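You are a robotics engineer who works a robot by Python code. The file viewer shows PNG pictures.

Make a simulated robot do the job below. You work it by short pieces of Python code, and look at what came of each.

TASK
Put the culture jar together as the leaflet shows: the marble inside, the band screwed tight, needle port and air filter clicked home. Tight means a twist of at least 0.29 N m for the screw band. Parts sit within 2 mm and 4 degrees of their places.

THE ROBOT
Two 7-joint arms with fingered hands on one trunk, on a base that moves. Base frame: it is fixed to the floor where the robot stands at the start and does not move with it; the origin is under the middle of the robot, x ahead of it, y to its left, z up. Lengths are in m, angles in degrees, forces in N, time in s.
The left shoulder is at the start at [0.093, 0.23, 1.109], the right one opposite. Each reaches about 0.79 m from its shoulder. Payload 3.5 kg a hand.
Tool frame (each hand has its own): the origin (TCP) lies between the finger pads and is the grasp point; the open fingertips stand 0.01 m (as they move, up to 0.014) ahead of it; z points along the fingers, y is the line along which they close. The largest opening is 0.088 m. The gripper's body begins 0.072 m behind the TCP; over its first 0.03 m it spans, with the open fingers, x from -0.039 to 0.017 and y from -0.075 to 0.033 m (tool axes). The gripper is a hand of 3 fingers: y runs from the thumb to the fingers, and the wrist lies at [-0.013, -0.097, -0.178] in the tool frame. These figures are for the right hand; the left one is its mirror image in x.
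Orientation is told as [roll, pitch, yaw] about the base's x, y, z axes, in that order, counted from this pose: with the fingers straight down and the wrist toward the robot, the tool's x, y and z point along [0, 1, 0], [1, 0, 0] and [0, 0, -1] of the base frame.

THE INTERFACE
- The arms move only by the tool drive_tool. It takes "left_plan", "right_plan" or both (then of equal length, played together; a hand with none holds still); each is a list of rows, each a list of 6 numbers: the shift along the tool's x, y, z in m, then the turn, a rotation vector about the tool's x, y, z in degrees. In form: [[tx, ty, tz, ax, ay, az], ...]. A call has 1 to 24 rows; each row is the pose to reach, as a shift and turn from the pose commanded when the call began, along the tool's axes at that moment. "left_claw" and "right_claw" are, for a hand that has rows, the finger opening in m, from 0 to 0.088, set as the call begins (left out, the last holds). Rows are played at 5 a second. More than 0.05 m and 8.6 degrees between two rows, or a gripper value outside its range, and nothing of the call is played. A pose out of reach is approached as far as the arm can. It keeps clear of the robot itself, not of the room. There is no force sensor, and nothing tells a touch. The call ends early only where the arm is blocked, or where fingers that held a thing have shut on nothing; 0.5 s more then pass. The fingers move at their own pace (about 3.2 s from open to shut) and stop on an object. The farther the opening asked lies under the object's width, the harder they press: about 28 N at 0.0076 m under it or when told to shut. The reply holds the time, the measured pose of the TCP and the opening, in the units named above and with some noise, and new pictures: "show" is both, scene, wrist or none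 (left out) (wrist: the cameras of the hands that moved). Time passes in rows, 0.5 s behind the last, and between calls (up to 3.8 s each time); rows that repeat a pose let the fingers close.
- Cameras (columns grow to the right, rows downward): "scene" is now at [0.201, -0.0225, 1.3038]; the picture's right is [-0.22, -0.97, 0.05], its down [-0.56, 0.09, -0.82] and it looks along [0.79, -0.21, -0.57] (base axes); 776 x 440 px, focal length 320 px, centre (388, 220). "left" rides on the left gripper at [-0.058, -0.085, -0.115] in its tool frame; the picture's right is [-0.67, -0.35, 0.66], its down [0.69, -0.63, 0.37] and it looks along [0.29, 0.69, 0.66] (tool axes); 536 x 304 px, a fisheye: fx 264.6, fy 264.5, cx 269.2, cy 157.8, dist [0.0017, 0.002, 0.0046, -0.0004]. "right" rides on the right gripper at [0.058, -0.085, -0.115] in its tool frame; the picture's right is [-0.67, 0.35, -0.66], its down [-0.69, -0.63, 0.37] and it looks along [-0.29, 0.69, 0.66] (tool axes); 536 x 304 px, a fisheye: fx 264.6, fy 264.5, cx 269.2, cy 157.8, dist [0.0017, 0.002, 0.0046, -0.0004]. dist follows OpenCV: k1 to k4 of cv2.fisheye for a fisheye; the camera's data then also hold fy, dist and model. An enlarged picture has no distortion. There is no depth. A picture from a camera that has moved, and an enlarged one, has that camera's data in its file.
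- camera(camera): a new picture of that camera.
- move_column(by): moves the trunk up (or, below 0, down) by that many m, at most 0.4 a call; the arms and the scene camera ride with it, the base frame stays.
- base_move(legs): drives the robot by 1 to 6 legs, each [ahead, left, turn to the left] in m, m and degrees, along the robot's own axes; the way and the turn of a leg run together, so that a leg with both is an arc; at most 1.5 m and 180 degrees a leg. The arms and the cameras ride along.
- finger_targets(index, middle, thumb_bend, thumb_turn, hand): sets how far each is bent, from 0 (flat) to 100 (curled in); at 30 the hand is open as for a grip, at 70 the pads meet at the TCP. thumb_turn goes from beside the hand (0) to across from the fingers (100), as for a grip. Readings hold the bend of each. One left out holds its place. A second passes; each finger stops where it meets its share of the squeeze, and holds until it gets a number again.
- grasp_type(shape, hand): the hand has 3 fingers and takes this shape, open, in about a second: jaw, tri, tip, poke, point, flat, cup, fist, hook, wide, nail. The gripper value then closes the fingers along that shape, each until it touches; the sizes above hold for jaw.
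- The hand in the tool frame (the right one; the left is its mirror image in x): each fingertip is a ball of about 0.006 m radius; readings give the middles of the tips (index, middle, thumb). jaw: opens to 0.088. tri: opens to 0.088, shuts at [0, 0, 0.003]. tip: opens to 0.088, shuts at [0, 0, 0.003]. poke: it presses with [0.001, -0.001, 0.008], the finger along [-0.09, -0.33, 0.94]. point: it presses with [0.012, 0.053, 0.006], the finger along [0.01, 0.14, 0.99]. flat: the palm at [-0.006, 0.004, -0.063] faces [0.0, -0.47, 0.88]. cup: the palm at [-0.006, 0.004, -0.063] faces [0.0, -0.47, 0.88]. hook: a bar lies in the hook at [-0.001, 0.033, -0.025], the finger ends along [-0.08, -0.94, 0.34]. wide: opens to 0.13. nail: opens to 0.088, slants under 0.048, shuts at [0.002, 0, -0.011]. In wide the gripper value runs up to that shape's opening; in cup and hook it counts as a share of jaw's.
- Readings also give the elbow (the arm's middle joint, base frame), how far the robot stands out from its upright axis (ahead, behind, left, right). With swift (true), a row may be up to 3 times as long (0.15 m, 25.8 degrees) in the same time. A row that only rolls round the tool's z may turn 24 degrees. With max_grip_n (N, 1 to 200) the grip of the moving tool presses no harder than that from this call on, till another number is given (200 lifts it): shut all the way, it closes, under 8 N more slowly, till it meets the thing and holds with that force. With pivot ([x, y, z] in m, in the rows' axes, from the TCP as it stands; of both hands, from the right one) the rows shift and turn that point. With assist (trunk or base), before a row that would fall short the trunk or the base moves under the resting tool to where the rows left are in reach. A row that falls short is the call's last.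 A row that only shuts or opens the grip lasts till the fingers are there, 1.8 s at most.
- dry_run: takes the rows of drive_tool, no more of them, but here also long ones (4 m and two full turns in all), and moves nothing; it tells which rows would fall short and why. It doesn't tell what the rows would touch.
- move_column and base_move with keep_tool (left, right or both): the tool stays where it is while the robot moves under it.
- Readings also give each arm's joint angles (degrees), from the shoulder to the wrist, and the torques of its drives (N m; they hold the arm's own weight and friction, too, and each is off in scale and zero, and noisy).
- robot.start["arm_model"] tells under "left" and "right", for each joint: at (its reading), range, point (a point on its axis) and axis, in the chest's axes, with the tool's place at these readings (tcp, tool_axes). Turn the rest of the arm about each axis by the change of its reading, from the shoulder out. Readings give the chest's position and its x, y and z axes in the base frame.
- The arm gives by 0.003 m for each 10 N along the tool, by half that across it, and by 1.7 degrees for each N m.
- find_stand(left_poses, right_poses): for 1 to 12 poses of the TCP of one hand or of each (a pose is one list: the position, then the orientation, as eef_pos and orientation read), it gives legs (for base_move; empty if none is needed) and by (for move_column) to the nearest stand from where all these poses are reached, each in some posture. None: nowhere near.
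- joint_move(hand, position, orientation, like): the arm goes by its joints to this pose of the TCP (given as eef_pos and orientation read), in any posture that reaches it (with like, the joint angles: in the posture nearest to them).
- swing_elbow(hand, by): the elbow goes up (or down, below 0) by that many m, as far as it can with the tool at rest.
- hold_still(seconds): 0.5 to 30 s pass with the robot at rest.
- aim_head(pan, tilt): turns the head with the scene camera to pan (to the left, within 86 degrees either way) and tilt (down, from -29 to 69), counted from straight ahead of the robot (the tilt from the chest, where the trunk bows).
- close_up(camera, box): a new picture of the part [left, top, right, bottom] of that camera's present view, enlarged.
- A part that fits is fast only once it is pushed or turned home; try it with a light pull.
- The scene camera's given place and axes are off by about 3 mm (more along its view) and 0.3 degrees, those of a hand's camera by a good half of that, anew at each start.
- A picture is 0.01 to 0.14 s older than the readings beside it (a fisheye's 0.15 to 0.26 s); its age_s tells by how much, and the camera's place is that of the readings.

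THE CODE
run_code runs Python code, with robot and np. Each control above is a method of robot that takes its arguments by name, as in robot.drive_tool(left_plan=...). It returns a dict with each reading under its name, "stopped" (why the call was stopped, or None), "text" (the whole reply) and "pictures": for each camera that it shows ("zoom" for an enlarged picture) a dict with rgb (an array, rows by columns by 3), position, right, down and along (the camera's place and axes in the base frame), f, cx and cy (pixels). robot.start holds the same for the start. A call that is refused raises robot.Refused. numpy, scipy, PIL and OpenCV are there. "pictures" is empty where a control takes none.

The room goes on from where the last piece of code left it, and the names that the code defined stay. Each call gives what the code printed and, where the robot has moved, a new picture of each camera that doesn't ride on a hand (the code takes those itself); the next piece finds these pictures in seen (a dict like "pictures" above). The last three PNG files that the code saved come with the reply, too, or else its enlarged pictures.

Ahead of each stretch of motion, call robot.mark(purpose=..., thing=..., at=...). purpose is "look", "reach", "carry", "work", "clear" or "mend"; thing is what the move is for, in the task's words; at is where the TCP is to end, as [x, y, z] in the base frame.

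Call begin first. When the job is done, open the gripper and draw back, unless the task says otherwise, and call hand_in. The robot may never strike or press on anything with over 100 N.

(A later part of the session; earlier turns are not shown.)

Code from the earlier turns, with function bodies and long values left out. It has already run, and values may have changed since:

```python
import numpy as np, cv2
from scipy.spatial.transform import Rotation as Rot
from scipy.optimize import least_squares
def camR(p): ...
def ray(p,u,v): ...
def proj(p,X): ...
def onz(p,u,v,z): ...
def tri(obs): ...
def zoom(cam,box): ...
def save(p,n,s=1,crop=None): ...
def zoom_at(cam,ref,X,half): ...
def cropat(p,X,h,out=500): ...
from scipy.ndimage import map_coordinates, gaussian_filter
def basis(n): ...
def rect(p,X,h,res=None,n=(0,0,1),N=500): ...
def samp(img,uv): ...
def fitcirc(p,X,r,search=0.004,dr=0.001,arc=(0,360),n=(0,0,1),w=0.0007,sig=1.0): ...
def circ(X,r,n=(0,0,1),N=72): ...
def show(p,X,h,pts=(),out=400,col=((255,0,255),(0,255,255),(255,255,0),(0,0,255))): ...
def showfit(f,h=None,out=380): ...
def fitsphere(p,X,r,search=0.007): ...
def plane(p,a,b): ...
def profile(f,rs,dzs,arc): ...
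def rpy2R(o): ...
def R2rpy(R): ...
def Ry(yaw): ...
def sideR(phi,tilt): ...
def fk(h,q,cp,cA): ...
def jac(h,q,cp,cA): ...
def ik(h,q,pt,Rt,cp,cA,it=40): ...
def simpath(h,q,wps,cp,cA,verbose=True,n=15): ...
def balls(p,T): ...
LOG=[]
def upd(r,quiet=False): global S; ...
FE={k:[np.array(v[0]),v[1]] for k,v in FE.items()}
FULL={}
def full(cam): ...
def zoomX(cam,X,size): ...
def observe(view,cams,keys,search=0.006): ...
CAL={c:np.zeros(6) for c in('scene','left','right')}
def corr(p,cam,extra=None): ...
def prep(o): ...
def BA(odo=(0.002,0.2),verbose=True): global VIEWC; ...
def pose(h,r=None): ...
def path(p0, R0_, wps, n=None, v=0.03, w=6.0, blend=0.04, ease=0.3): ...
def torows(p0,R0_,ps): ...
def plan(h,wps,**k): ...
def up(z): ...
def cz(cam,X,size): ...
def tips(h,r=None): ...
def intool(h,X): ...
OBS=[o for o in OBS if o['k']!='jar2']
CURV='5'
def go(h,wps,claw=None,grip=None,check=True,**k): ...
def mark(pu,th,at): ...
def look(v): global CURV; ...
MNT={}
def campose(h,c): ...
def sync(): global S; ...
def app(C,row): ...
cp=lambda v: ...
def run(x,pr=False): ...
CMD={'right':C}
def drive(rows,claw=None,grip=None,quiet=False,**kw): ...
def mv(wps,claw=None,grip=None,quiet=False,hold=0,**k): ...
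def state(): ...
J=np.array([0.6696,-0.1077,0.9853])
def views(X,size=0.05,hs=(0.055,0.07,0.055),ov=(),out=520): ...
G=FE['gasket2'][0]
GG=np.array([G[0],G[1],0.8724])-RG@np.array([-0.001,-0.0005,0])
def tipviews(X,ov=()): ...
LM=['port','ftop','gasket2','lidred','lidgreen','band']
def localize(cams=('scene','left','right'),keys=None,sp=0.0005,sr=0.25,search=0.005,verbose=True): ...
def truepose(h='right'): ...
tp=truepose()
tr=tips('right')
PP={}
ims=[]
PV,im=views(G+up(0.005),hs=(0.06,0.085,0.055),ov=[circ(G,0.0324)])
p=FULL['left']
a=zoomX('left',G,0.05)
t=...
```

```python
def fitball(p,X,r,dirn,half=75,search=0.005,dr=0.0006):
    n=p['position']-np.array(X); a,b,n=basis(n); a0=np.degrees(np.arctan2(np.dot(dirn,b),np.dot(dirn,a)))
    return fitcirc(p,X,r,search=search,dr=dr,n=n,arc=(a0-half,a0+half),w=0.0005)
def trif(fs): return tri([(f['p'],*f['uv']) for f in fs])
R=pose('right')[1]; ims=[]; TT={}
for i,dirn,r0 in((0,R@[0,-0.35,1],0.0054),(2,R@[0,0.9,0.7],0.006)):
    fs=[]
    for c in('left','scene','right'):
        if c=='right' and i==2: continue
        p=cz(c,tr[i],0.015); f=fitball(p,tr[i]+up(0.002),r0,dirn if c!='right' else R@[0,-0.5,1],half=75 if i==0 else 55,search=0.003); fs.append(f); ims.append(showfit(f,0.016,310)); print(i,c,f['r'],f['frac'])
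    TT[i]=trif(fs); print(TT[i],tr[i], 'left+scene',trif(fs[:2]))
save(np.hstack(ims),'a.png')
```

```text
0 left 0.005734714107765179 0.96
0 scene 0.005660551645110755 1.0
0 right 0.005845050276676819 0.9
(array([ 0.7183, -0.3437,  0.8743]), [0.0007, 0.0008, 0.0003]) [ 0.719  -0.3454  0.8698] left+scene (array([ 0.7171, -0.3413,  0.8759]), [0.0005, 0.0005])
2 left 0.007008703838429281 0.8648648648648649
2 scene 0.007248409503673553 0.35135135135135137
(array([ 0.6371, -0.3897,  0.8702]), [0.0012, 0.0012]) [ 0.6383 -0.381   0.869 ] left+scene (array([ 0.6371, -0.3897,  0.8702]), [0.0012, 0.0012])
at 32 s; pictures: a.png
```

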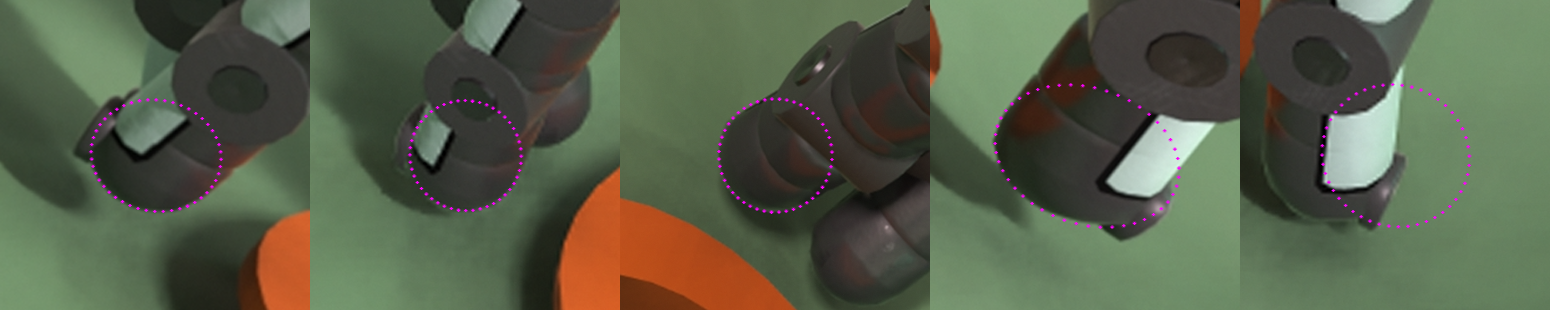

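```python
for h,v in(('left',[-0.058,-0.085,-0.115]),('right',[0.058,-0.085,-0.115])): MNT[h]=(np.array(v)*0.85+0.15*MNT[h][0],MNT[h][1])
fs=[];ims=[]
for c in('left','scene'):
    p=cz(c,tr[2],0.015); f=fitball(p,np.array([0.6365,-0.381,0.8722]),0.0066,R@[0,0.6,0.8],half=55,search=0.001,dr=0.0002); fs.append(f); ims.append(showfit(f,0.016,400)); print(c,f['r'],f['frac'])
print(trif(fs)); tp=truepose(); print(tp[0],tp[1].T@(trif(fs)[0]-tp[0]),tp[1].T@(TT[0][0]-tp[0]))
save(np.hstack(ims),'a.png')
```

```text
left 0.00897265624788384 0.7027027027027027
scene 0.006086977538397411 0.7567567567567568
(array([ 0.6337, -0.3725,  0.8792]), [0.0003, 0.0003])
[ 0.6787 -0.3648  0.8754] [ 0.0082 -0.0449 -0.0045] [0.0062 0.0445 0.0018]
at 32 s; pictures: a.png
```

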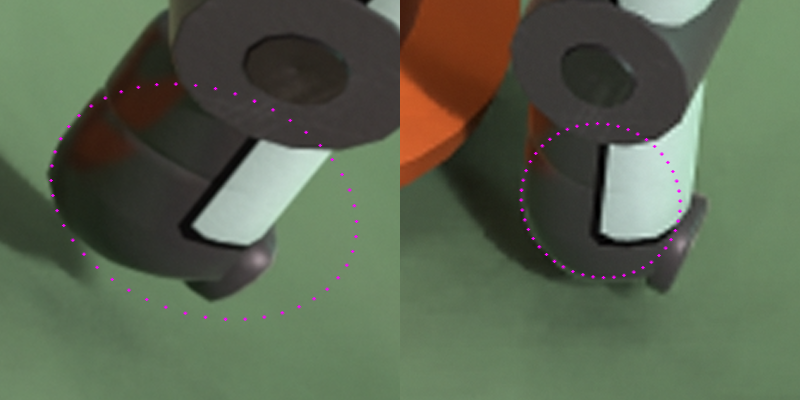

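```python
mark('mend','gasket',GG-up(0.003)); r=drive([[0,0.0002,0.002,0.3,0,0],[-0.0003,0.0004,0.003,0.5,0,0]])
```

```text
t 32.4 stopped: None
left [0.6709, -0.1073, 0.9137] [-63.3, 0.2, -0.2] w 0.0776 q [73.7, 19.4, -66.0, 103.2, 26.8, -60.2, 147.4] elb [0.5597, 0.3431, 0.9498] 
   tips [[-0.0045, 0.0456, 0.0038], [0.0085, 0.0411, 0.0041], [0.0004, -0.0492, 0.0016]] tau [13.1, 0.88, 5.84, 1.88, -0.39, 0.12, 0.02]
right [0.6794, -0.3647, 0.8705] [0.0, -0.8, 20.2] w 0.0781 q [65.6, 109.7, -75.7, 104.6, 124.9, -32.0, -11.9] elb [0.3262, -0.4259, 1.1706] 
   tips [[0.0051, 0.0436, 0.0037], [-0.0087, 0.0444, 0.0028], [-0.0007, -0.0444, 0.0032]] tau [4.98, 8.58, 4.27, -1.39, -0.03, 0.15, -0.04]
{"right joints allow a turn about the tool's z of": [0.0, -90.0]}
  cmd [ 0.6803 -0.3652  0.8694] [ 0.  -0.4 20. ] meas-cmd [-0.9  0.5  1.1] [ 0.14 -0.38  0.2 ]
at 32 s; pictures: scene
```

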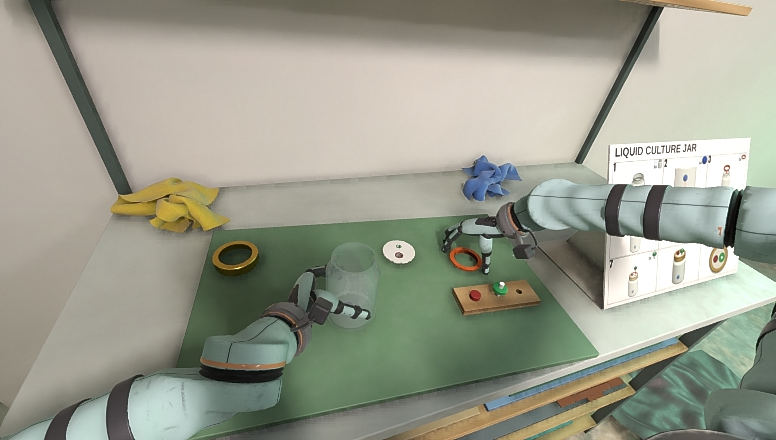

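```python
def tipcheck(X,ov=(),hs=(0.06,0.085,0.055)):
    tp=truepose(); print('true',tp[0],R2rpy(tp[1]).round(2),'true-cmd',((tp[0]-CMD['right'][0])*1e3).round(1),'X in tool',tp[1].T@(X-tp[0]))
    tr=tp[0]+(np.array(S['right_fingertips'])-[0,0,0.0015])@tp[1].T; R=tp[1]; ims=[]
    for i,dirn,r0 in((0,R@[0,-0.35,1],0.0057),(2,R@[0,0.7,0.7],0.0066)):
        fs=[]
        for c in('left','scene','right'):
            if c=='right' and i==2: continue
            p=cz(c,tr[i],0.015)
            if p is None: continue
            f=fitball(p,tr[i],r0,dirn if c!='right' else R@[0,-0.5,1],half=70 if i==0 else 60,search=0.002,dr=0); ims.append(showfit(f,0.02,312))
            if f['frac']>0.6: fs.append(f)
        if len(fs)>1: print('tip',i,trif(fs),tr[i])
    PV,im=views(X+up(0.005),hs=hs,ov=ov); b=np.hstack(ims); W=1560
    pad=lambda a:np.pad(a,((0,0),(0,W-a.shape[1]),(0,0)))
    save(np.vstack([pad(im),pad(b)]),'a.png')
look('12'); state(); localize(); tipcheck(G,[circ(G,0.0324)])
```

```text
settled [ 0.6792 -0.3643  0.8726] [-0.1  -0.76 19.99] meas-cmd [-1.1  1.   3.2]
every row is in reach
left fingertips at the last pose, as now bent (base frame): [[0.719, -0.111, 0.915], [0.713, -0.106, 0.903], [0.624, -0.109, 0.912]]
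right fingertips at the last pose, as now bent (base frame): [[0.718, -0.345, 0.866], [0.723, -0.358, 0.867], [0.636, -0.38, 0.867]]
scene ['port', 'ftop', 'gasket2', 'lidred', 'lidgreen', 'band'] d [ 0.21 -0.13 -0.11] [0.   0.01 0.  ] cost 1.5
left ['ftop', 'gasket2', 'lidred', 'lidgreen', 'band'] d [ 1.   -1.41  0.65] [-0.17 -0.17  0.08] cost 8.3
right ['port', 'ftop', 'gasket2', 'lidred', 'lidgreen'] d [-0.37 -0.24 -0.31] [-0.1   0.24  0.07] cost 1.3
true [ 0.6784 -0.3646  0.8719] [-0.11 -0.5  20.06] true-cmd [-1.9  0.7  2.5] X in tool [-0.002   0.0006 -0.0005]
at 32 s; pictures: scene, a.png
```

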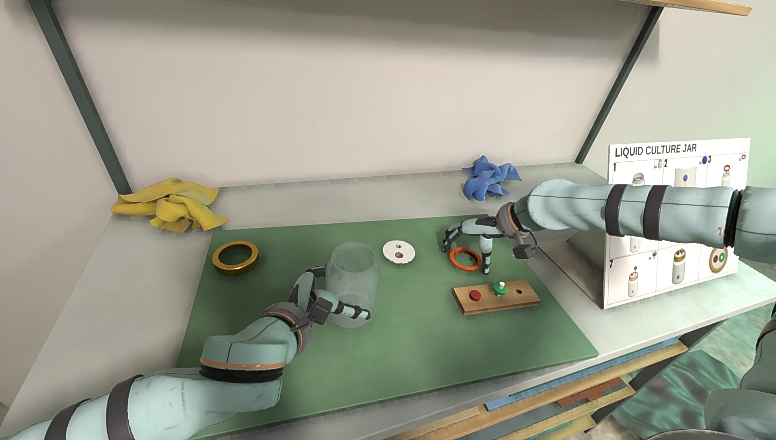

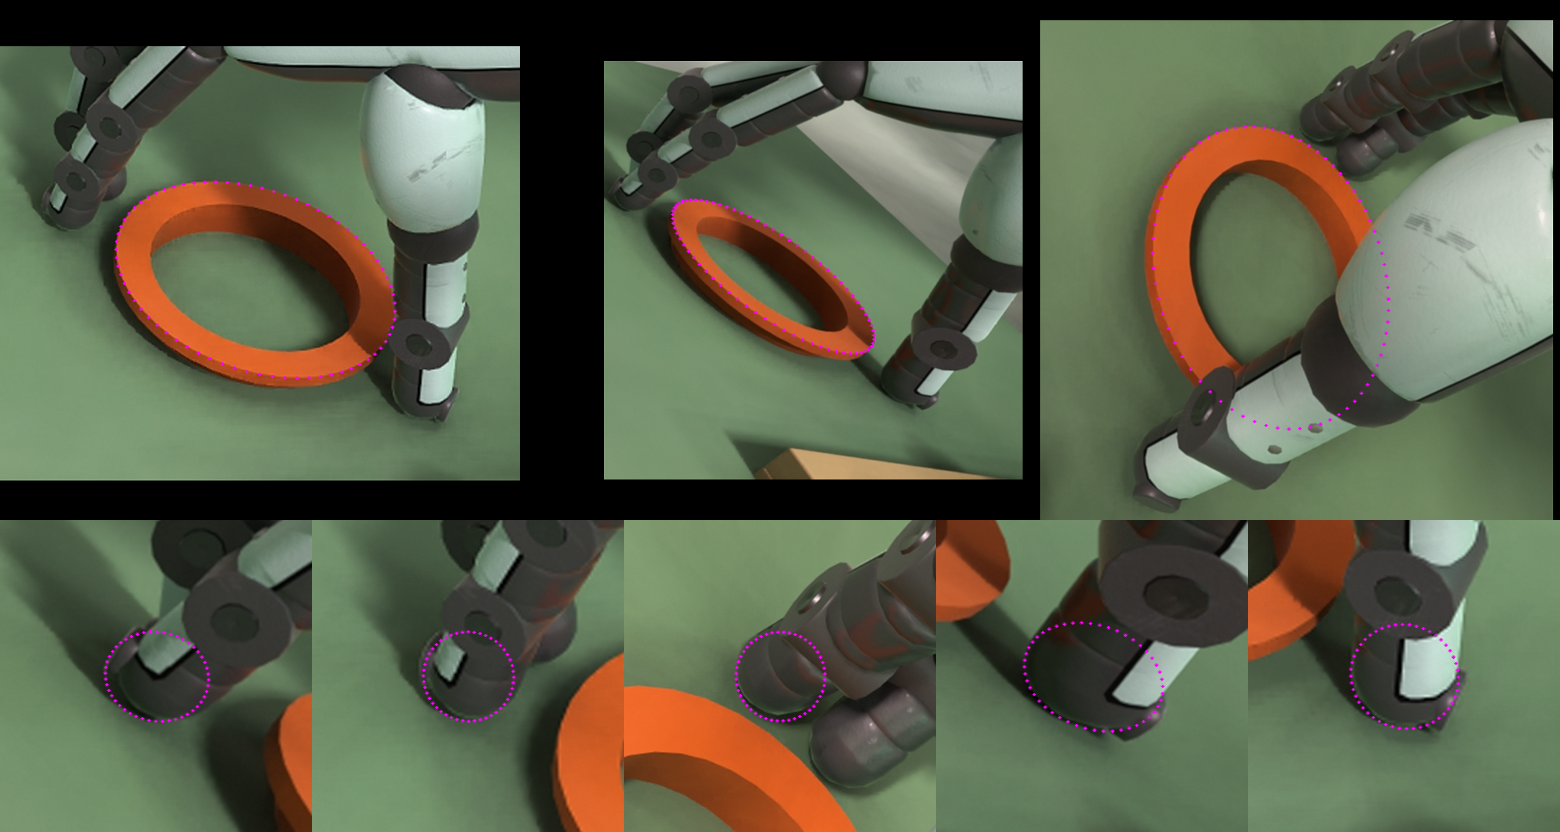

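```python
r=drive([[0]*6]*2,claw=0.0,grip=7)
```

```text
t 34.2 stopped: None
left [0.6709, -0.107, 0.9138] [-63.3, 0.2, -0.2] w 0.0798 q [73.7, 19.4, -66.0, 103.3, 26.8, -60.3, 147.4] elb [0.5597, 0.3431, 0.9498] 
   tips [[-0.0054, 0.0435, 0.0043], [0.0085, 0.0411, 0.0041], [0.001, -0.0496, 0.002]] tau [12.79, 0.81, 5.93, 1.81, -0.45, 0.06, 0.04]
right [0.6799, -0.3648, 0.8706] [-0.1, -0.5, 20.1] w 0.0584 q [65.6, 109.5, -75.6, 104.4, 124.9, -32.4, -11.7] elb [0.3244, -0.4256, 1.1652] 
   tips [[0.0061, 0.035, 0.0029], [-0.0088, 0.0357, 0.0035], [-0.0002, -0.0365, 0.0029]] tau [5.39, 8.14, 4.42, -1.3, -0.04, 0.02, -0.03]
{"right joints allow a turn about the tool's z of": [0.0, -90.0]}
  cmd [ 0.6803 -0.3652  0.8694] [ 0.  -0.4 20. ] meas-cmd [-0.4  0.4  1.2] [-0.06 -0.13  0.1 ]
at 34 s; pictures: scene
```

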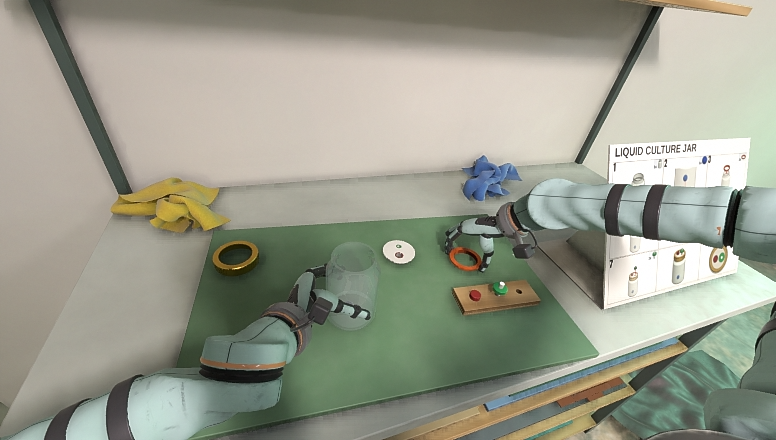

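```python
look('13'); state(); localize(keys=[k for k in LM if k!='gasket2']); tipcheck(G,[circ(G,0.0324)])
```

```text
settled [ 0.6771 -0.3648  0.8712] [-0.1  -0.55 20.05] meas-cmd [-3.2  0.4  1.8]
every row is in reach
left fingertips at the last pose, as now bent (base frame): [[0.716, -0.113, 0.916], [0.713, -0.106, 0.903], [0.624, -0.108, 0.911]]
right fingertips at the last pose, as now bent (base frame): [[0.71, -0.348, 0.867], [0.716, -0.361, 0.867], [0.644, -0.377, 0.868]]
scene ['port', 'ftop', 'lidred', 'lidgreen', 'band'] d [ 0.1  -0.08 -0.05] [0.   0.01 0.  ] cost 1.2
left ['ftop', 'lidred', 'lidgreen', 'band'] d [ 0.81 -1.45  0.69] [-0.16 -0.17  0.08] cost 7.9
right ['port', 'ftop', 'lidred', 'lidgreen'] d [1.55 0.08 0.  ] [-0.   -0.11 -0.01] cost 5.7
true [ 0.6788 -0.3647  0.8714] [-0.14 -0.66 20.05] true-cmd [-1.4  0.5  2. ] X in tool [-0.0017  0.0002 -0.0009]
at 34 s; pictures: scene, a.png
```

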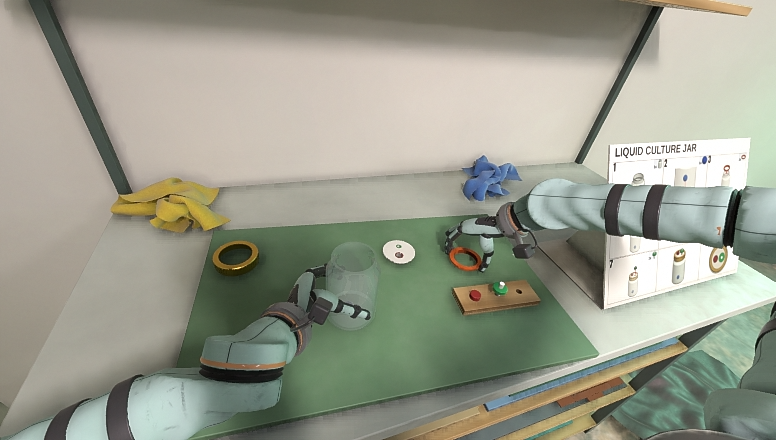

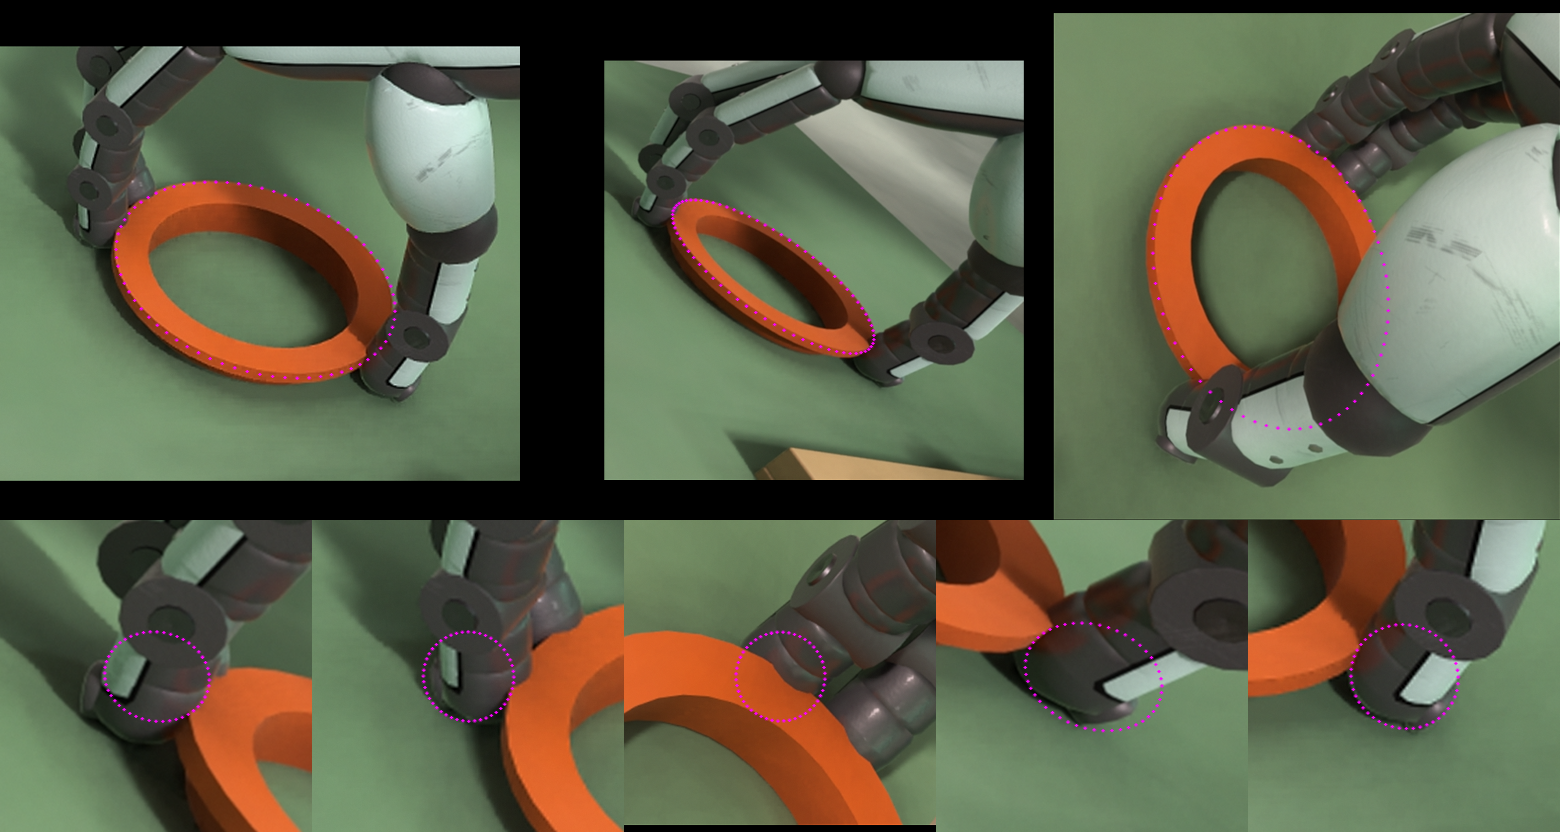

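```python
LM=['port','ftop','lidred','lidgreen','band']
def jarpos(J0,search=0.006):
    p=cz('scene',J0,0.05); f1=fitcirc(p,J0,0.0325,search=search,dr=0.0003)
    p=cz('scene',J0-up(0.1185),0.05); f2=fitcirc(p,f1['X']-up(0.1175),0.0400,search=0.005,dr=0.0004); print('rim',f1['X'],round(f1['r'],4),round(f1['frac'],2),'bottom',f2['X'],round(f2['r'],4),round(f2['frac'],2)); return f1['X']
J=jarpos(J); RJ=Ry(55)@Rot.from_euler('x',-0.8,degrees=True).as_matrix(); p0=CMD['right'][0]
T=J+up(0.017)-RJ@np.array([-0.0012,0.0006,0])
mark('carry','gasket',J+up(0.005))
C=CMD['right']; ps=[(p0+up(z),C[1]) for z in(0.003,0.008)]+path(p0+up(0.008),C[1],[(p0+up(0.07),Ry(23)),(np.array([0.672,-0.19,1.03]),Ry(46)),(T+up(0.025),RJ),(T,RJ)],blend=0.035,n=18)
r=drive(torows(*C,ps))
```

```text
rim [ 0.6708 -0.1079  0.9853] 0.0324 0.87 bottom [ 0.6703 -0.1077  0.8678] 0.0398 0.63
t 38.8 stopped: None
left [0.6712, -0.1072, 0.9137] [-63.2, 0.1, 0.0] w 0.08 q [73.8, 19.3, -66.0, 103.4, 26.8, -60.6, 147.4] elb [0.5617, 0.3461, 0.9516] 
   tips [[-0.0046, 0.0435, 0.0038], [0.0089, 0.0425, 0.004], [0.0004, -0.0485, 0.0012]] tau [12.86, 0.95, 5.92, 2.07, -0.37, 0.12, 0.04]
right [0.6671, -0.1066, 1.0012] [0.0, -0.8, 55.1] w 0.0579 q [86.3, 90.8, -58.0, 120.3, 125.5, -65.6, 14.1] elb [0.4218, -0.4017, 1.1547] 
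   tips [[0.0061, 0.035, 0.0029], [-0.0089, 0.0349, 0.0029], [-0.0002, -0.0365, 0.0029]] tau [9.75, 5.68, 5.52, -1.58, 0.08, 0.29, -0.01]
{"right joints allow a turn about the tool's z of": [150.0, -60.0]}
  cmd [ 0.6695 -0.1077  1.0023] [-0.  -0.8 55. ] meas-cmd [-2.4  1.1 -1.1] [-0.   0.   0.1]
at 39 s; pictures: scene, 475_zoom.png, 476_zoom.png
```

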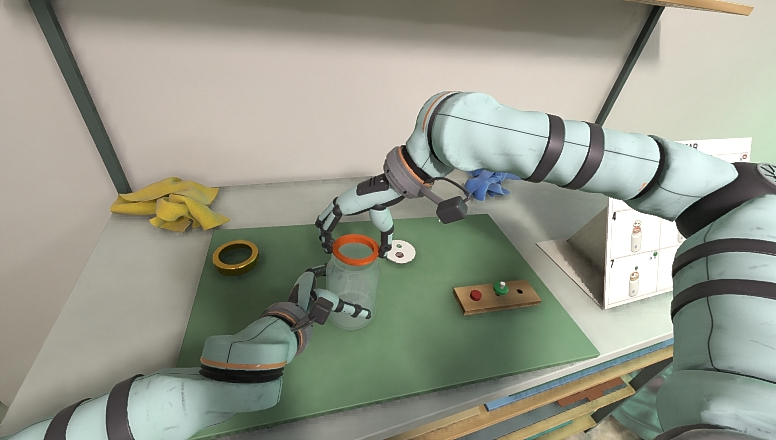

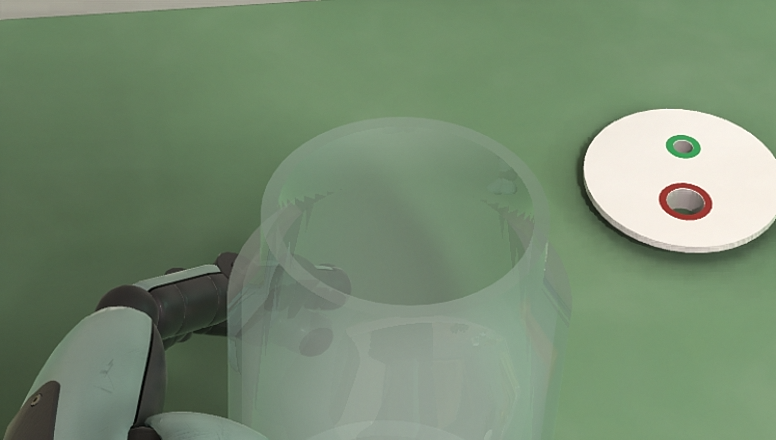

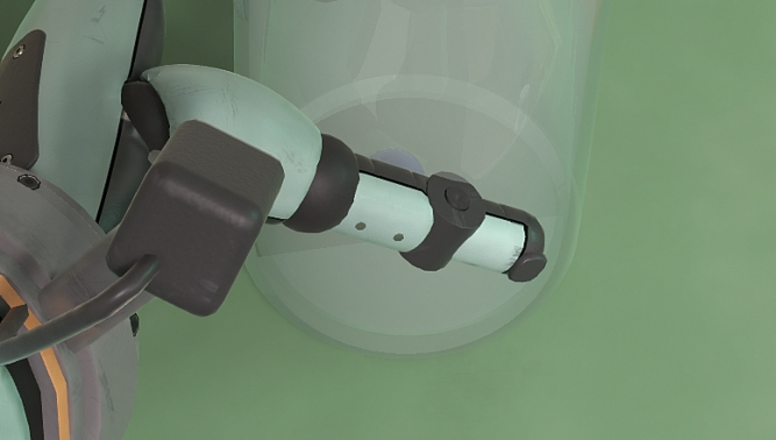

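```python
look('14'); state(); localize()
def fit3d(PV,X,model,n=(0,0,1),tilt=True,ws=(0.003,0.0015,0.0008,0.0005),fixz=False,cams=None,verbose=True):
    # model: list of (r,dz,(a0,a1) measured from the side facing the camera)
    x=np.r_[X,np.array(n[:2])/n[2]].astype(float); imgs={c:gaussian_filter(p['rgb'].astype(float),(1,1,0)) for c,p in PV.items() if p is not None and (cams is None or c in cams)}; x00=x.copy()
    def pts(x,r,dz,th):
        a,b,nn=basis([x[3],x[4],1]); return x[:3]+dz*nn+r*(np.cos(th)[:,None]*a+np.sin(th)[:,None]*b)
    for w in ws:
        D=[]
        for c,img in imgs.items():
            p=PV[c]; v=p['position']-x[:3]; a0=np.arctan2(v[1],v[0])
            for m in model:
                r,dz,arc=m[:3]
                if len(m)>3 and c not in m[3]: continue
                th=a0+np.radians(np.arange(arc[0],arc[1],3.)); P=pts(x,r,dz,th); Tn=pts(x,r,dz,th+0.01)-P
                N=np.cross(Tn,P-p['position']); N/=np.linalg.norm(N,axis=1)[:,None]
                s=np.linspace(-w,w,61); Gp=P[:,None]+N[:,None]*s[None,:,None]; uv=proj(p,Gp.reshape(-1,3)).reshape(len(th),len(s),2)
                g=gaussian_filter(np.linalg.norm(np.gradient(samp(img,uv),axis=1),axis=2),(0,1.0))/(s[1]-s[0])*1e-3; g=g*np.exp(-0.5*(s/w*1.3)**2); k=g.argmax(1); H,W=img.shape[:2]
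                ok=(k>1)&(k<59)&(g.max(1)>8)&(uv[:,30,0]>2)&(uv[:,30,0]<W-2)&(uv[:,30,1]>2)&(uv[:,30,1]<H-2)
                D.append((c,r,dz,th[ok],Gp[np.arange(len(th)),k][ok],N[ok],len(th)))
        def res(x): return np.concatenate([((pts(x,r,dz,th)-E)*N).sum(1) for c,r,dz,th,E,N,_ in D])
        free=[0,1]+([] if fixz else [2])+([3,4] if tilt else [])
        def rs(y): z=x.copy(); z[free]=y; return res(z)
        x[free]=least_squares(rs,x[free],x_scale=np.array([.001]*3+[.03]*2)[free],loss='cauchy',f_scale=max(w/6,0.00012)).x
    inl={}
    for c,r,dz,th,E,N,nt in D:
        e=np.abs(((pts(x,r,dz,th)-E)*N).sum(1)); inl.setdefault(c,[]).append(round(float((e<0.00025).sum()/nt),2))
    nn=basis([x[3],x[4],1])[2]
    if verbose: print('fit',x[:3],'tilt',np.degrees(x[3:]).round(2),inl)
    return x[:3],nn
GASK=[(0.0244,0,(0,360)),(0.0324,0,(0,360)),(0.0324,-0.003,(-70,70))]
RIM=[(0.0325,0,(-100,100)),(0.0289,0,(-90,90))]
tp=truepose(); Gh=tp[0]+tp[1]@np.array([-0.0012,0.0006,-0.001]); print(tp[0],Gh)
PV,im=views(J+up(0.008),size=0.045)
Gx,Gn=fit3d(PV,Gh,GASK); Jx,Jn=fit3d(PV,J,RIM,tilt=False,ws=(0.0015,0.0008,0.0005))
ov=[circ(Jx,0.0325,Jn),circ(Gx,0.0324,Gn),circ(Gx-0.009*Gn,0.027,Gn)]
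save(np.hstack([show(PV[c],J+up(0.008),h,ov,520) for c,h in zip(CAL,(0.05,0.06,0.05))]),'a.png'); save(PV['left'],'b.png',2)
```

```text
settled [ 0.666  -0.1074  1.0025] [ 0.06 -0.79 55.09] meas-cmd [-3.5  0.3  0.2]
every row is in reach
left fingertips at the last pose, as now bent (base frame): [[0.717, -0.113, 0.916], [0.714, -0.106, 0.903], [0.625, -0.109, 0.912]]
right fingertips at the last pose, as now bent (base frame): [[0.684, -0.075, 1.0], [0.695, -0.083, 1.0], [0.646, -0.137, 1.0]]
scene ['port', 'ftop', 'lidred', 'lidgreen', 'band'] d [ 0.11 -0.08 -0.1 ] [-0.    0.01  0.02] cost 1.2
left ['ftop', 'lidred', 'lidgreen', 'band'] d [ 0.89 -1.34  0.72] [-0.18 -0.17  0.07] cost 7.8
right no landmarks
[ 0.666  -0.1074  1.0025] [ 0.6673 -0.1076  1.0035]
fit [ 0.6683 -0.1078  1.0038] tilt [ 4.24 -3.32] {'scene': [0.97, 0.9, 0.85], 'left': [0.78, 0.84, 1.0], 'right': [0.79, 0.6, 0.81]}
fit [ 0.672  -0.1085  0.9849] tilt [0. 0.] {'scene': [0.75, 0.93], 'left': [0.9, 0.82], 'right': [0.19, 0.13]}
at 39 s; pictures: scene, a.png, b.png
```

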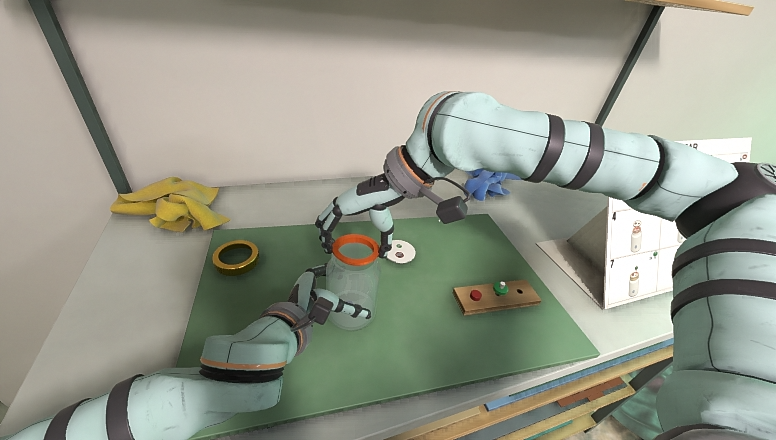

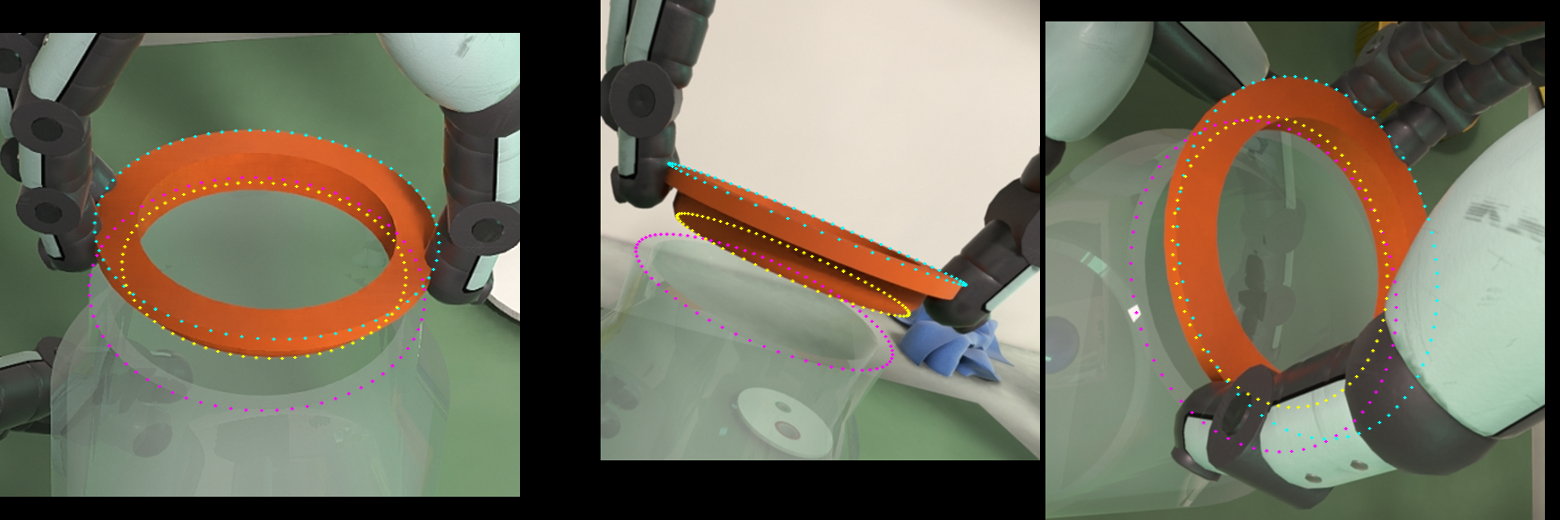

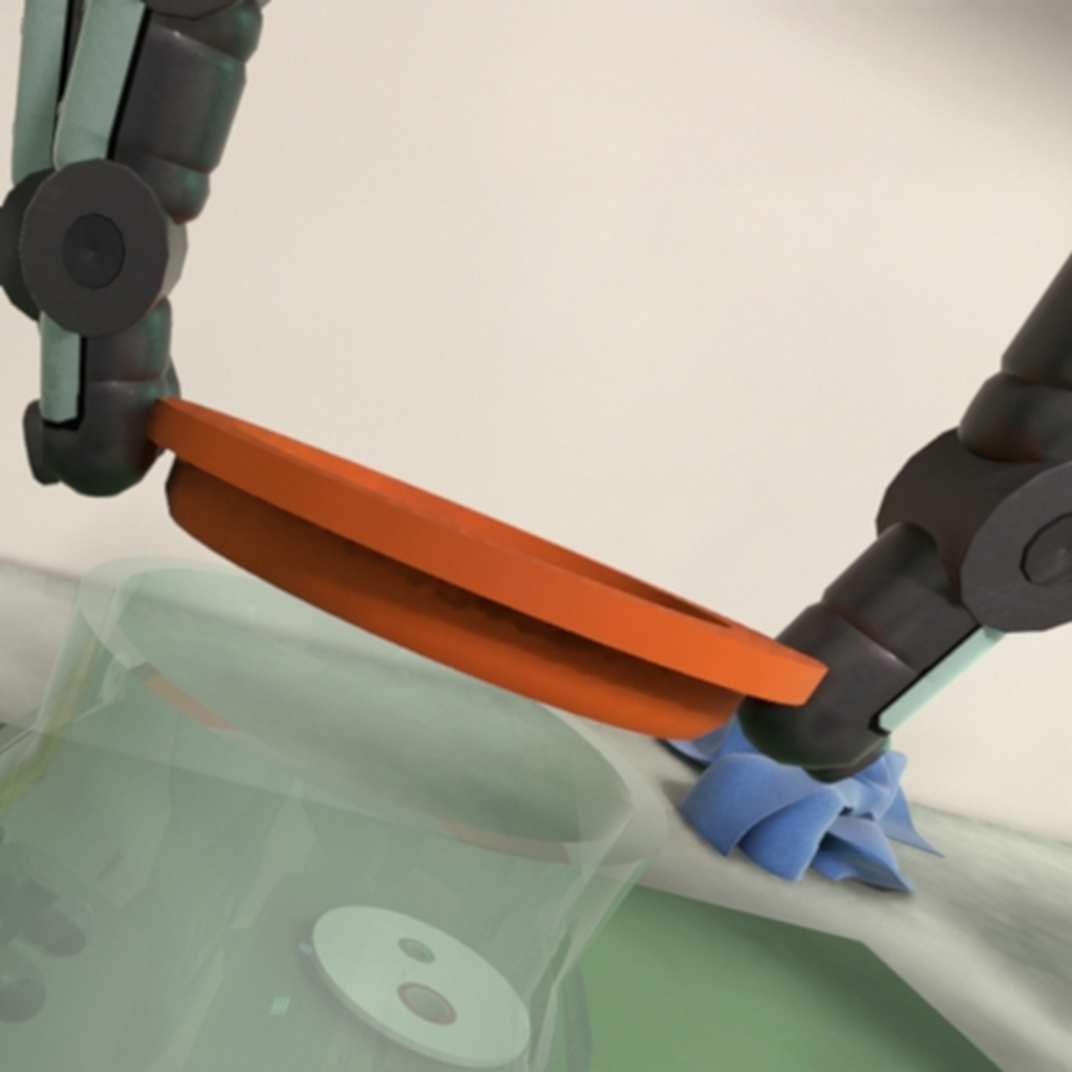

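```python
def objmove(X,n,Xt,nt=(0,0,1)):
    nt=np.array(nt,float); ax=np.cross(n,nt); dR=Rot.from_rotvec(ax/max(np.linalg.norm(ax),1e-9)*np.arcsin(np.linalg.norm(ax))).as_matrix()
    C=CMD['right']; off=truepose()[0]-C[0]
    return np.array(Xt)+dR@(C[0]+off-X)-off,dR@C[1]
J=Jx.copy(); J[2]=0.985
T=objmove(Gx,Gn,J+up(0.0105)); mark('carry','gasket',T[0]-up(0.004)); r=mv([(T[0]+up(0.003),T[1]),T],n=5,quiet=True)
```

```text
cmd [ 0.6733 -0.1086  0.9938] [-5.36 -0.51 55.06] meas-cmd [-1.9  0.3  0.1] [-0.16  0.31  0.14]
at 40 s; pictures: scene
```

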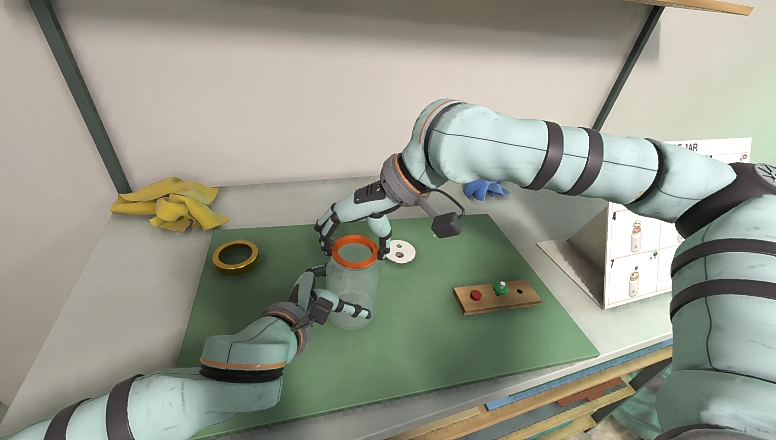

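```python
look('15'); state(); localize(('scene','left'))
PV,im=views(J+up(0.005),size=0.045)
Gx,Gn=fit3d(PV,J+up(0.0105),GASK,cams=('scene','left')); Jx,Jn=fit3d(PV,J,[(0.0325,0,(-85,85))],tilt=False,ws=(0.0015,0.0008,0.0005),cams=('scene','left'))
ov=[circ(Jx,0.0325,Jn),circ(Gx,0.0324,Gn)]
save(np.hstack([show(PV[c],J+up(0.005),h,ov,520) for c,h in zip(CAL,(0.05,0.06,0.05))]),'a.png')
```

```text
settled [ 0.67   -0.1083  0.9954] [-5.08 -0.43 55.03] meas-cmd [-3.3  0.2  1.6]
every row is in reach
left fingertips at the last pose, as now bent (base frame): [[0.717, -0.113, 0.916], [0.714, -0.106, 0.903], [0.625, -0.109, 0.912]]
right fingertips at the last pose, as now bent (base frame): [[0.688, -0.076, 0.99], [0.699, -0.084, 0.992], [0.65, -0.138, 0.991]]
scene ['port', 'ftop', 'lidred', 'lidgreen', 'band'] d [ 0.06 -0.05 -0.06] [-0.    0.01  0.02] cost 1.1
left ['ftop', 'lidred', 'lidgreen', 'band'] d [ 0.8  -1.42  0.7 ] [-0.17 -0.18  0.07] cost 7.9
fit [ 0.672  -0.1085  0.9964] tilt [0.17 0.05] {'scene': [0.98, 0.92, 1.0], 'left': [0.97, 0.94, 0.98]}
fit [ 0.6723 -0.1086  0.9848] tilt [0. 0.] {'scene': [0.98], 'left': [0.95]}
at 40 s; pictures: scene, a.png
```

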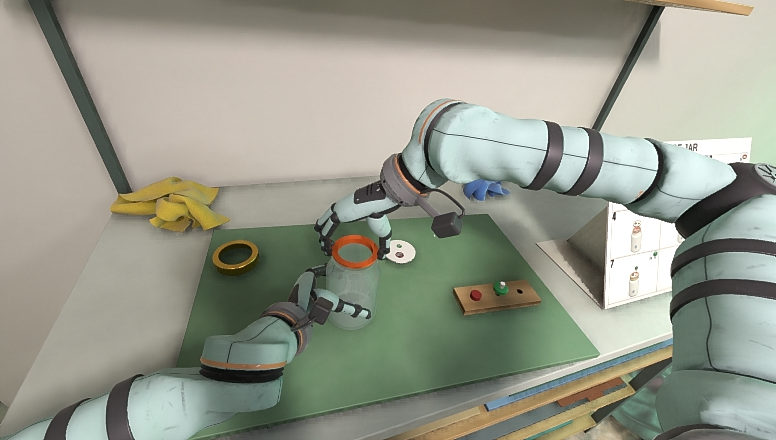

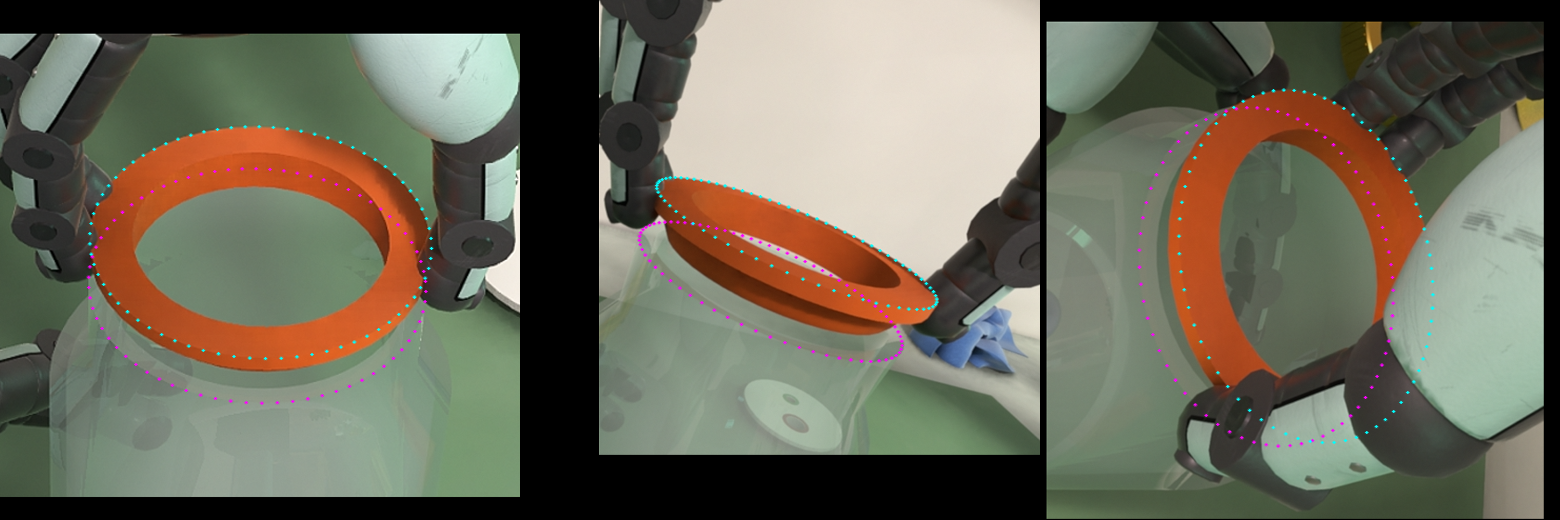

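```python
def rel(dlist):
    C=CMD['right']; return torows(*C,[(C[0]+np.array(d,float),C[1]) for d in dlist])
r=drive(rel([[0.0002,0,-0.003],[0.0003,-0.0001,-0.005]]),quiet=True)
mark('clear','gasket',CMD['right'][0]-up(0.001))
r=drive(rel([[0,0,-0.0005],[0,0,-0.001]]),claw=0.077)
```

```text
cmd [ 0.6736 -0.1087  0.9888] [-5.36 -0.51 55.06] meas-cmd [-2.3  0.9  0.7] [-0.08  0.25  0.14] 
t 42.3 stopped: None
left [0.6713, -0.1073, 0.9137] [-63.2, 0.1, 0.0] w 0.0795 q [73.8, 19.3, -66.0, 103.4, 26.8, -60.6, 147.4] elb [0.5617, 0.3461, 0.9516] 
   tips [[-0.0054, 0.0447, 0.0029], [0.0089, 0.0425, 0.004], [0.0004, -0.0485, 0.0012]] tau [12.94, 0.88, 5.9, 1.98, -0.31, 0.13, 0.05]
right [0.6728, -0.1078, 0.987] [-5.2, -0.3, 55.1] w 0.0758 q [85.4, 90.5, -58.7, 123.2, 116.9, -63.8, 16.4] elb [0.4209, -0.4016, 1.1521] 
   tips [[0.0046, 0.0453, 0.003], [-0.0087, 0.0447, 0.0038], [-0.0006, -0.0465, 0.0021]] tau [9.73, 5.89, 5.5, -1.28, -0.03, 0.3, 0.03]
{"right joints allow a turn about the tool's z of": [100.0, -70.0]}
  cmd [ 0.6736 -0.1087  0.9878] [-5.36 -0.51 55.06] meas-cmd [-0.8  0.9 -0.8] [-0.08  0.25  0.04]
at 42 s; pictures: scene
```

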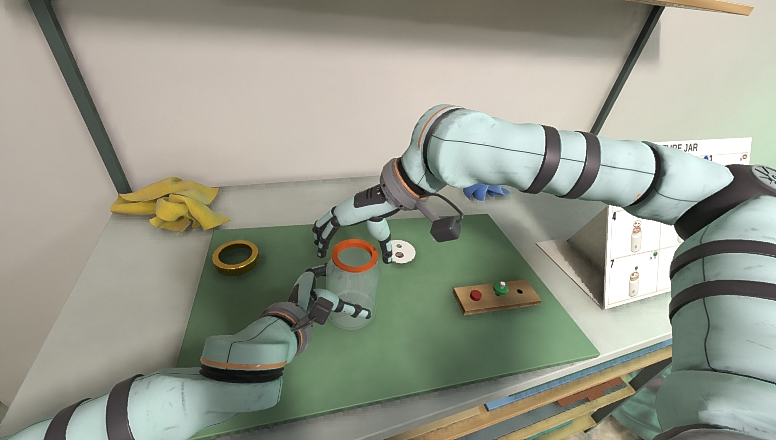

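```python
look('16'); state(); localize(('scene','left'))
PV,im=views(J+up(0.003),size=0.045)
Gx,Gn=fit3d(PV,J+up(0.003),GASK,cams=('scene','left'))
ov=[circ(Gx,0.0324,Gn)]
save(np.hstack([show(PV[c],J+up(0.003),h,ov,520) for c,h in zip(CAL,(0.055,0.07,0.055))]),'a.png')
```

```text
settled [ 0.6712 -0.1084  0.9889] [-5.12 -0.38 55.18] meas-cmd [-2.4  0.3  1.1]
every row is in reach
left fingertips at the last pose, as now bent (base frame): [[0.717, -0.112, 0.916], [0.714, -0.106, 0.903], [0.625, -0.109, 0.912]]
right fingertips at the last pose, as now bent (base frame): [[0.694, -0.068, 0.985], [0.705, -0.077, 0.986], [0.646, -0.145, 0.985]]
scene ['port', 'ftop', 'lidred', 'lidgreen', 'band'] d [ 0.11 -0.07 -0.11] [-0.    0.01  0.02] cost 1.1
left ['ftop', 'lidred', 'lidgreen', 'band'] d [ 0.87 -1.43  0.67] [-0.18 -0.17  0.07] cost 8.0
fit [ 0.6728 -0.1088  0.9878] tilt [0.06 0.18] {'scene': [0.99, 0.98, 1.0], 'left': [0.97, 0.98, 1.0]}
at 42 s; pictures: scene, a.png
```

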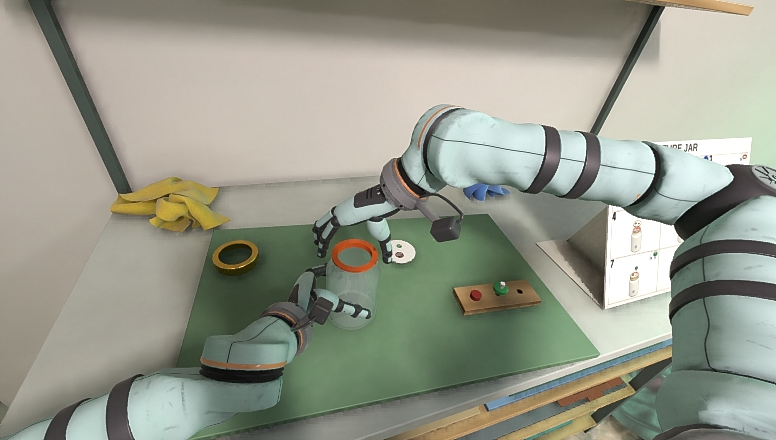

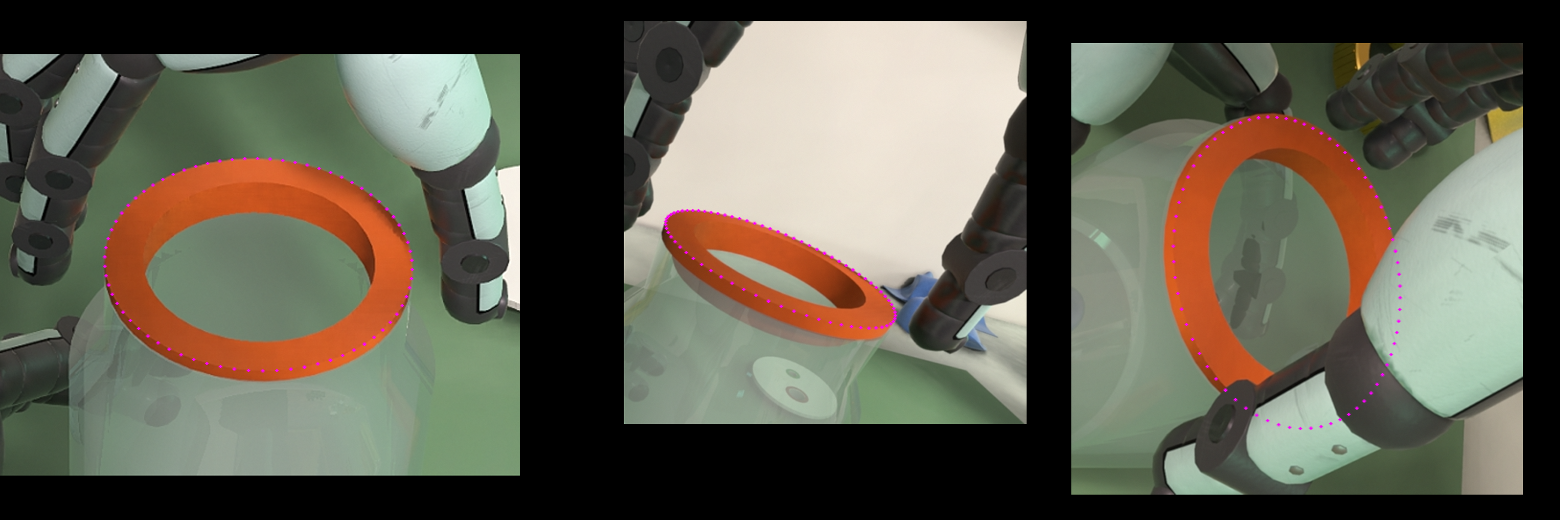

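```python
J=np.array([Gx[0],Gx[1],0.9848]); OFF=np.array([-0.0017,0.0005,0.0012])
Ld=FE['lid'][0]; RD=Ry(20)@Rot.from_euler('x',-0.4,degrees=True).as_matrix()
GL=np.array([Ld[0],Ld[1],0.8707])-RD@np.array([-0.001,0.0003,0])-OFF
C=CMD['right']; mark('reach','lid',GL)
r=mv([(C[0]+up(0.042),Ry(53)),(np.r_[GL[:2],1.01],RD),(GL+up(0.018),RD)],blend=0.03,n=16)
```

```text
t 45.9 stopped: None
left [0.6713, -0.1073, 0.9137] [-63.2, 0.1, 0.0] w 0.0824 q [73.6, 19.3, -66.1, 103.3, 26.6, -60.3, 147.4] elb [0.5574, 0.3434, 0.9481] 
   tips [[-0.0054, 0.0447, 0.0029], [0.0089, 0.0425, 0.004], [0.0004, -0.0485, 0.0012]] tau [12.64, 0.69, 5.93, 1.76, -0.3, 0.15, 0.05]
right [0.7532, -0.2524, 0.8888] [-0.2, -0.4, 20.3] w 0.0758 q [72.6, 92.0, -67.3, 104.6, 98.3, -47.4, 27.9] elb [0.4045, -0.4129, 1.1252] 
   tips [[0.0046, 0.0453, 0.003], [-0.0087, 0.0447, 0.0038], [-0.0006, -0.0465, 0.0021]] tau [10.68, 8.26, 6.03, -0.79, -0.15, 0.3, 0.04]
{"right joints allow a turn about the tool's z of": [100.0, -100.0]}
  cmd [ 0.7548 -0.2526  0.8875] [ 0.  -0.4 20. ] meas-cmd [-1.6  0.2  1.3] [-0.19 -0.07  0.3 ]
at 46 s; pictures: scene
```

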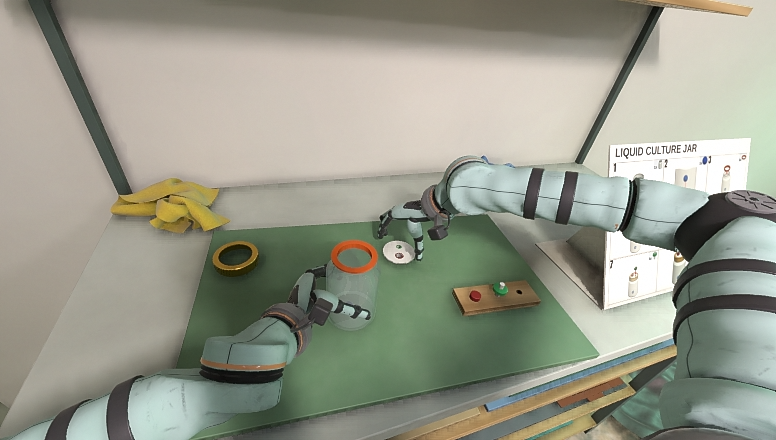

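```python
look('17'); state(); localize()
tp=truepose(); print('true',tp[0],R2rpy(tp[1]).round(2),'true-cmd',((tp[0]-CMD['right'][0])*1e3).round(1),'lid in tool',tp[1].T@(Ld-tp[0]))
PV,im=views(Ld+up(0.01),hs=(0.06,0.075,0.06),ov=[circ(Ld,0.0325)]); save(im,'a.png')
```

```text
settled [ 0.752  -0.2512  0.8888] [-0.15 -0.62 20.12] meas-cmd [-2.8  1.4  1.3]
every row is in reach
left fingertips at the last pose, as now bent (base frame): [[0.717, -0.112, 0.916], [0.714, -0.106, 0.903], [0.625, -0.109, 0.912]]
right fingertips at the last pose, as now bent (base frame): [[0.794, -0.232, 0.885], [0.798, -0.245, 0.885], [0.71, -0.268, 0.886]]
scene ['port', 'ftop', 'lidred', 'lidgreen', 'band'] d [ 0.11 -0.09 -0.06] [-0.    0.01  0.01] cost 1.2
left ['ftop', 'lidred', 'lidgreen', 'band'] d [ 0.84 -1.44  0.67] [-0.17 -0.17  0.07] cost 7.8
right ['lidred', 'lidgreen'] d [ 0.76 -0.37  0.03] [-0.16 -0.36 -0.13] cost 1.7
true [ 0.7535 -0.2522  0.8895] [-0.43 -0.9  19.99] true-cmd [-1.3  0.5  2. ] lid in tool [-0.0007 -0.0003  0.0178]
at 46 s; pictures: scene, a.png
```

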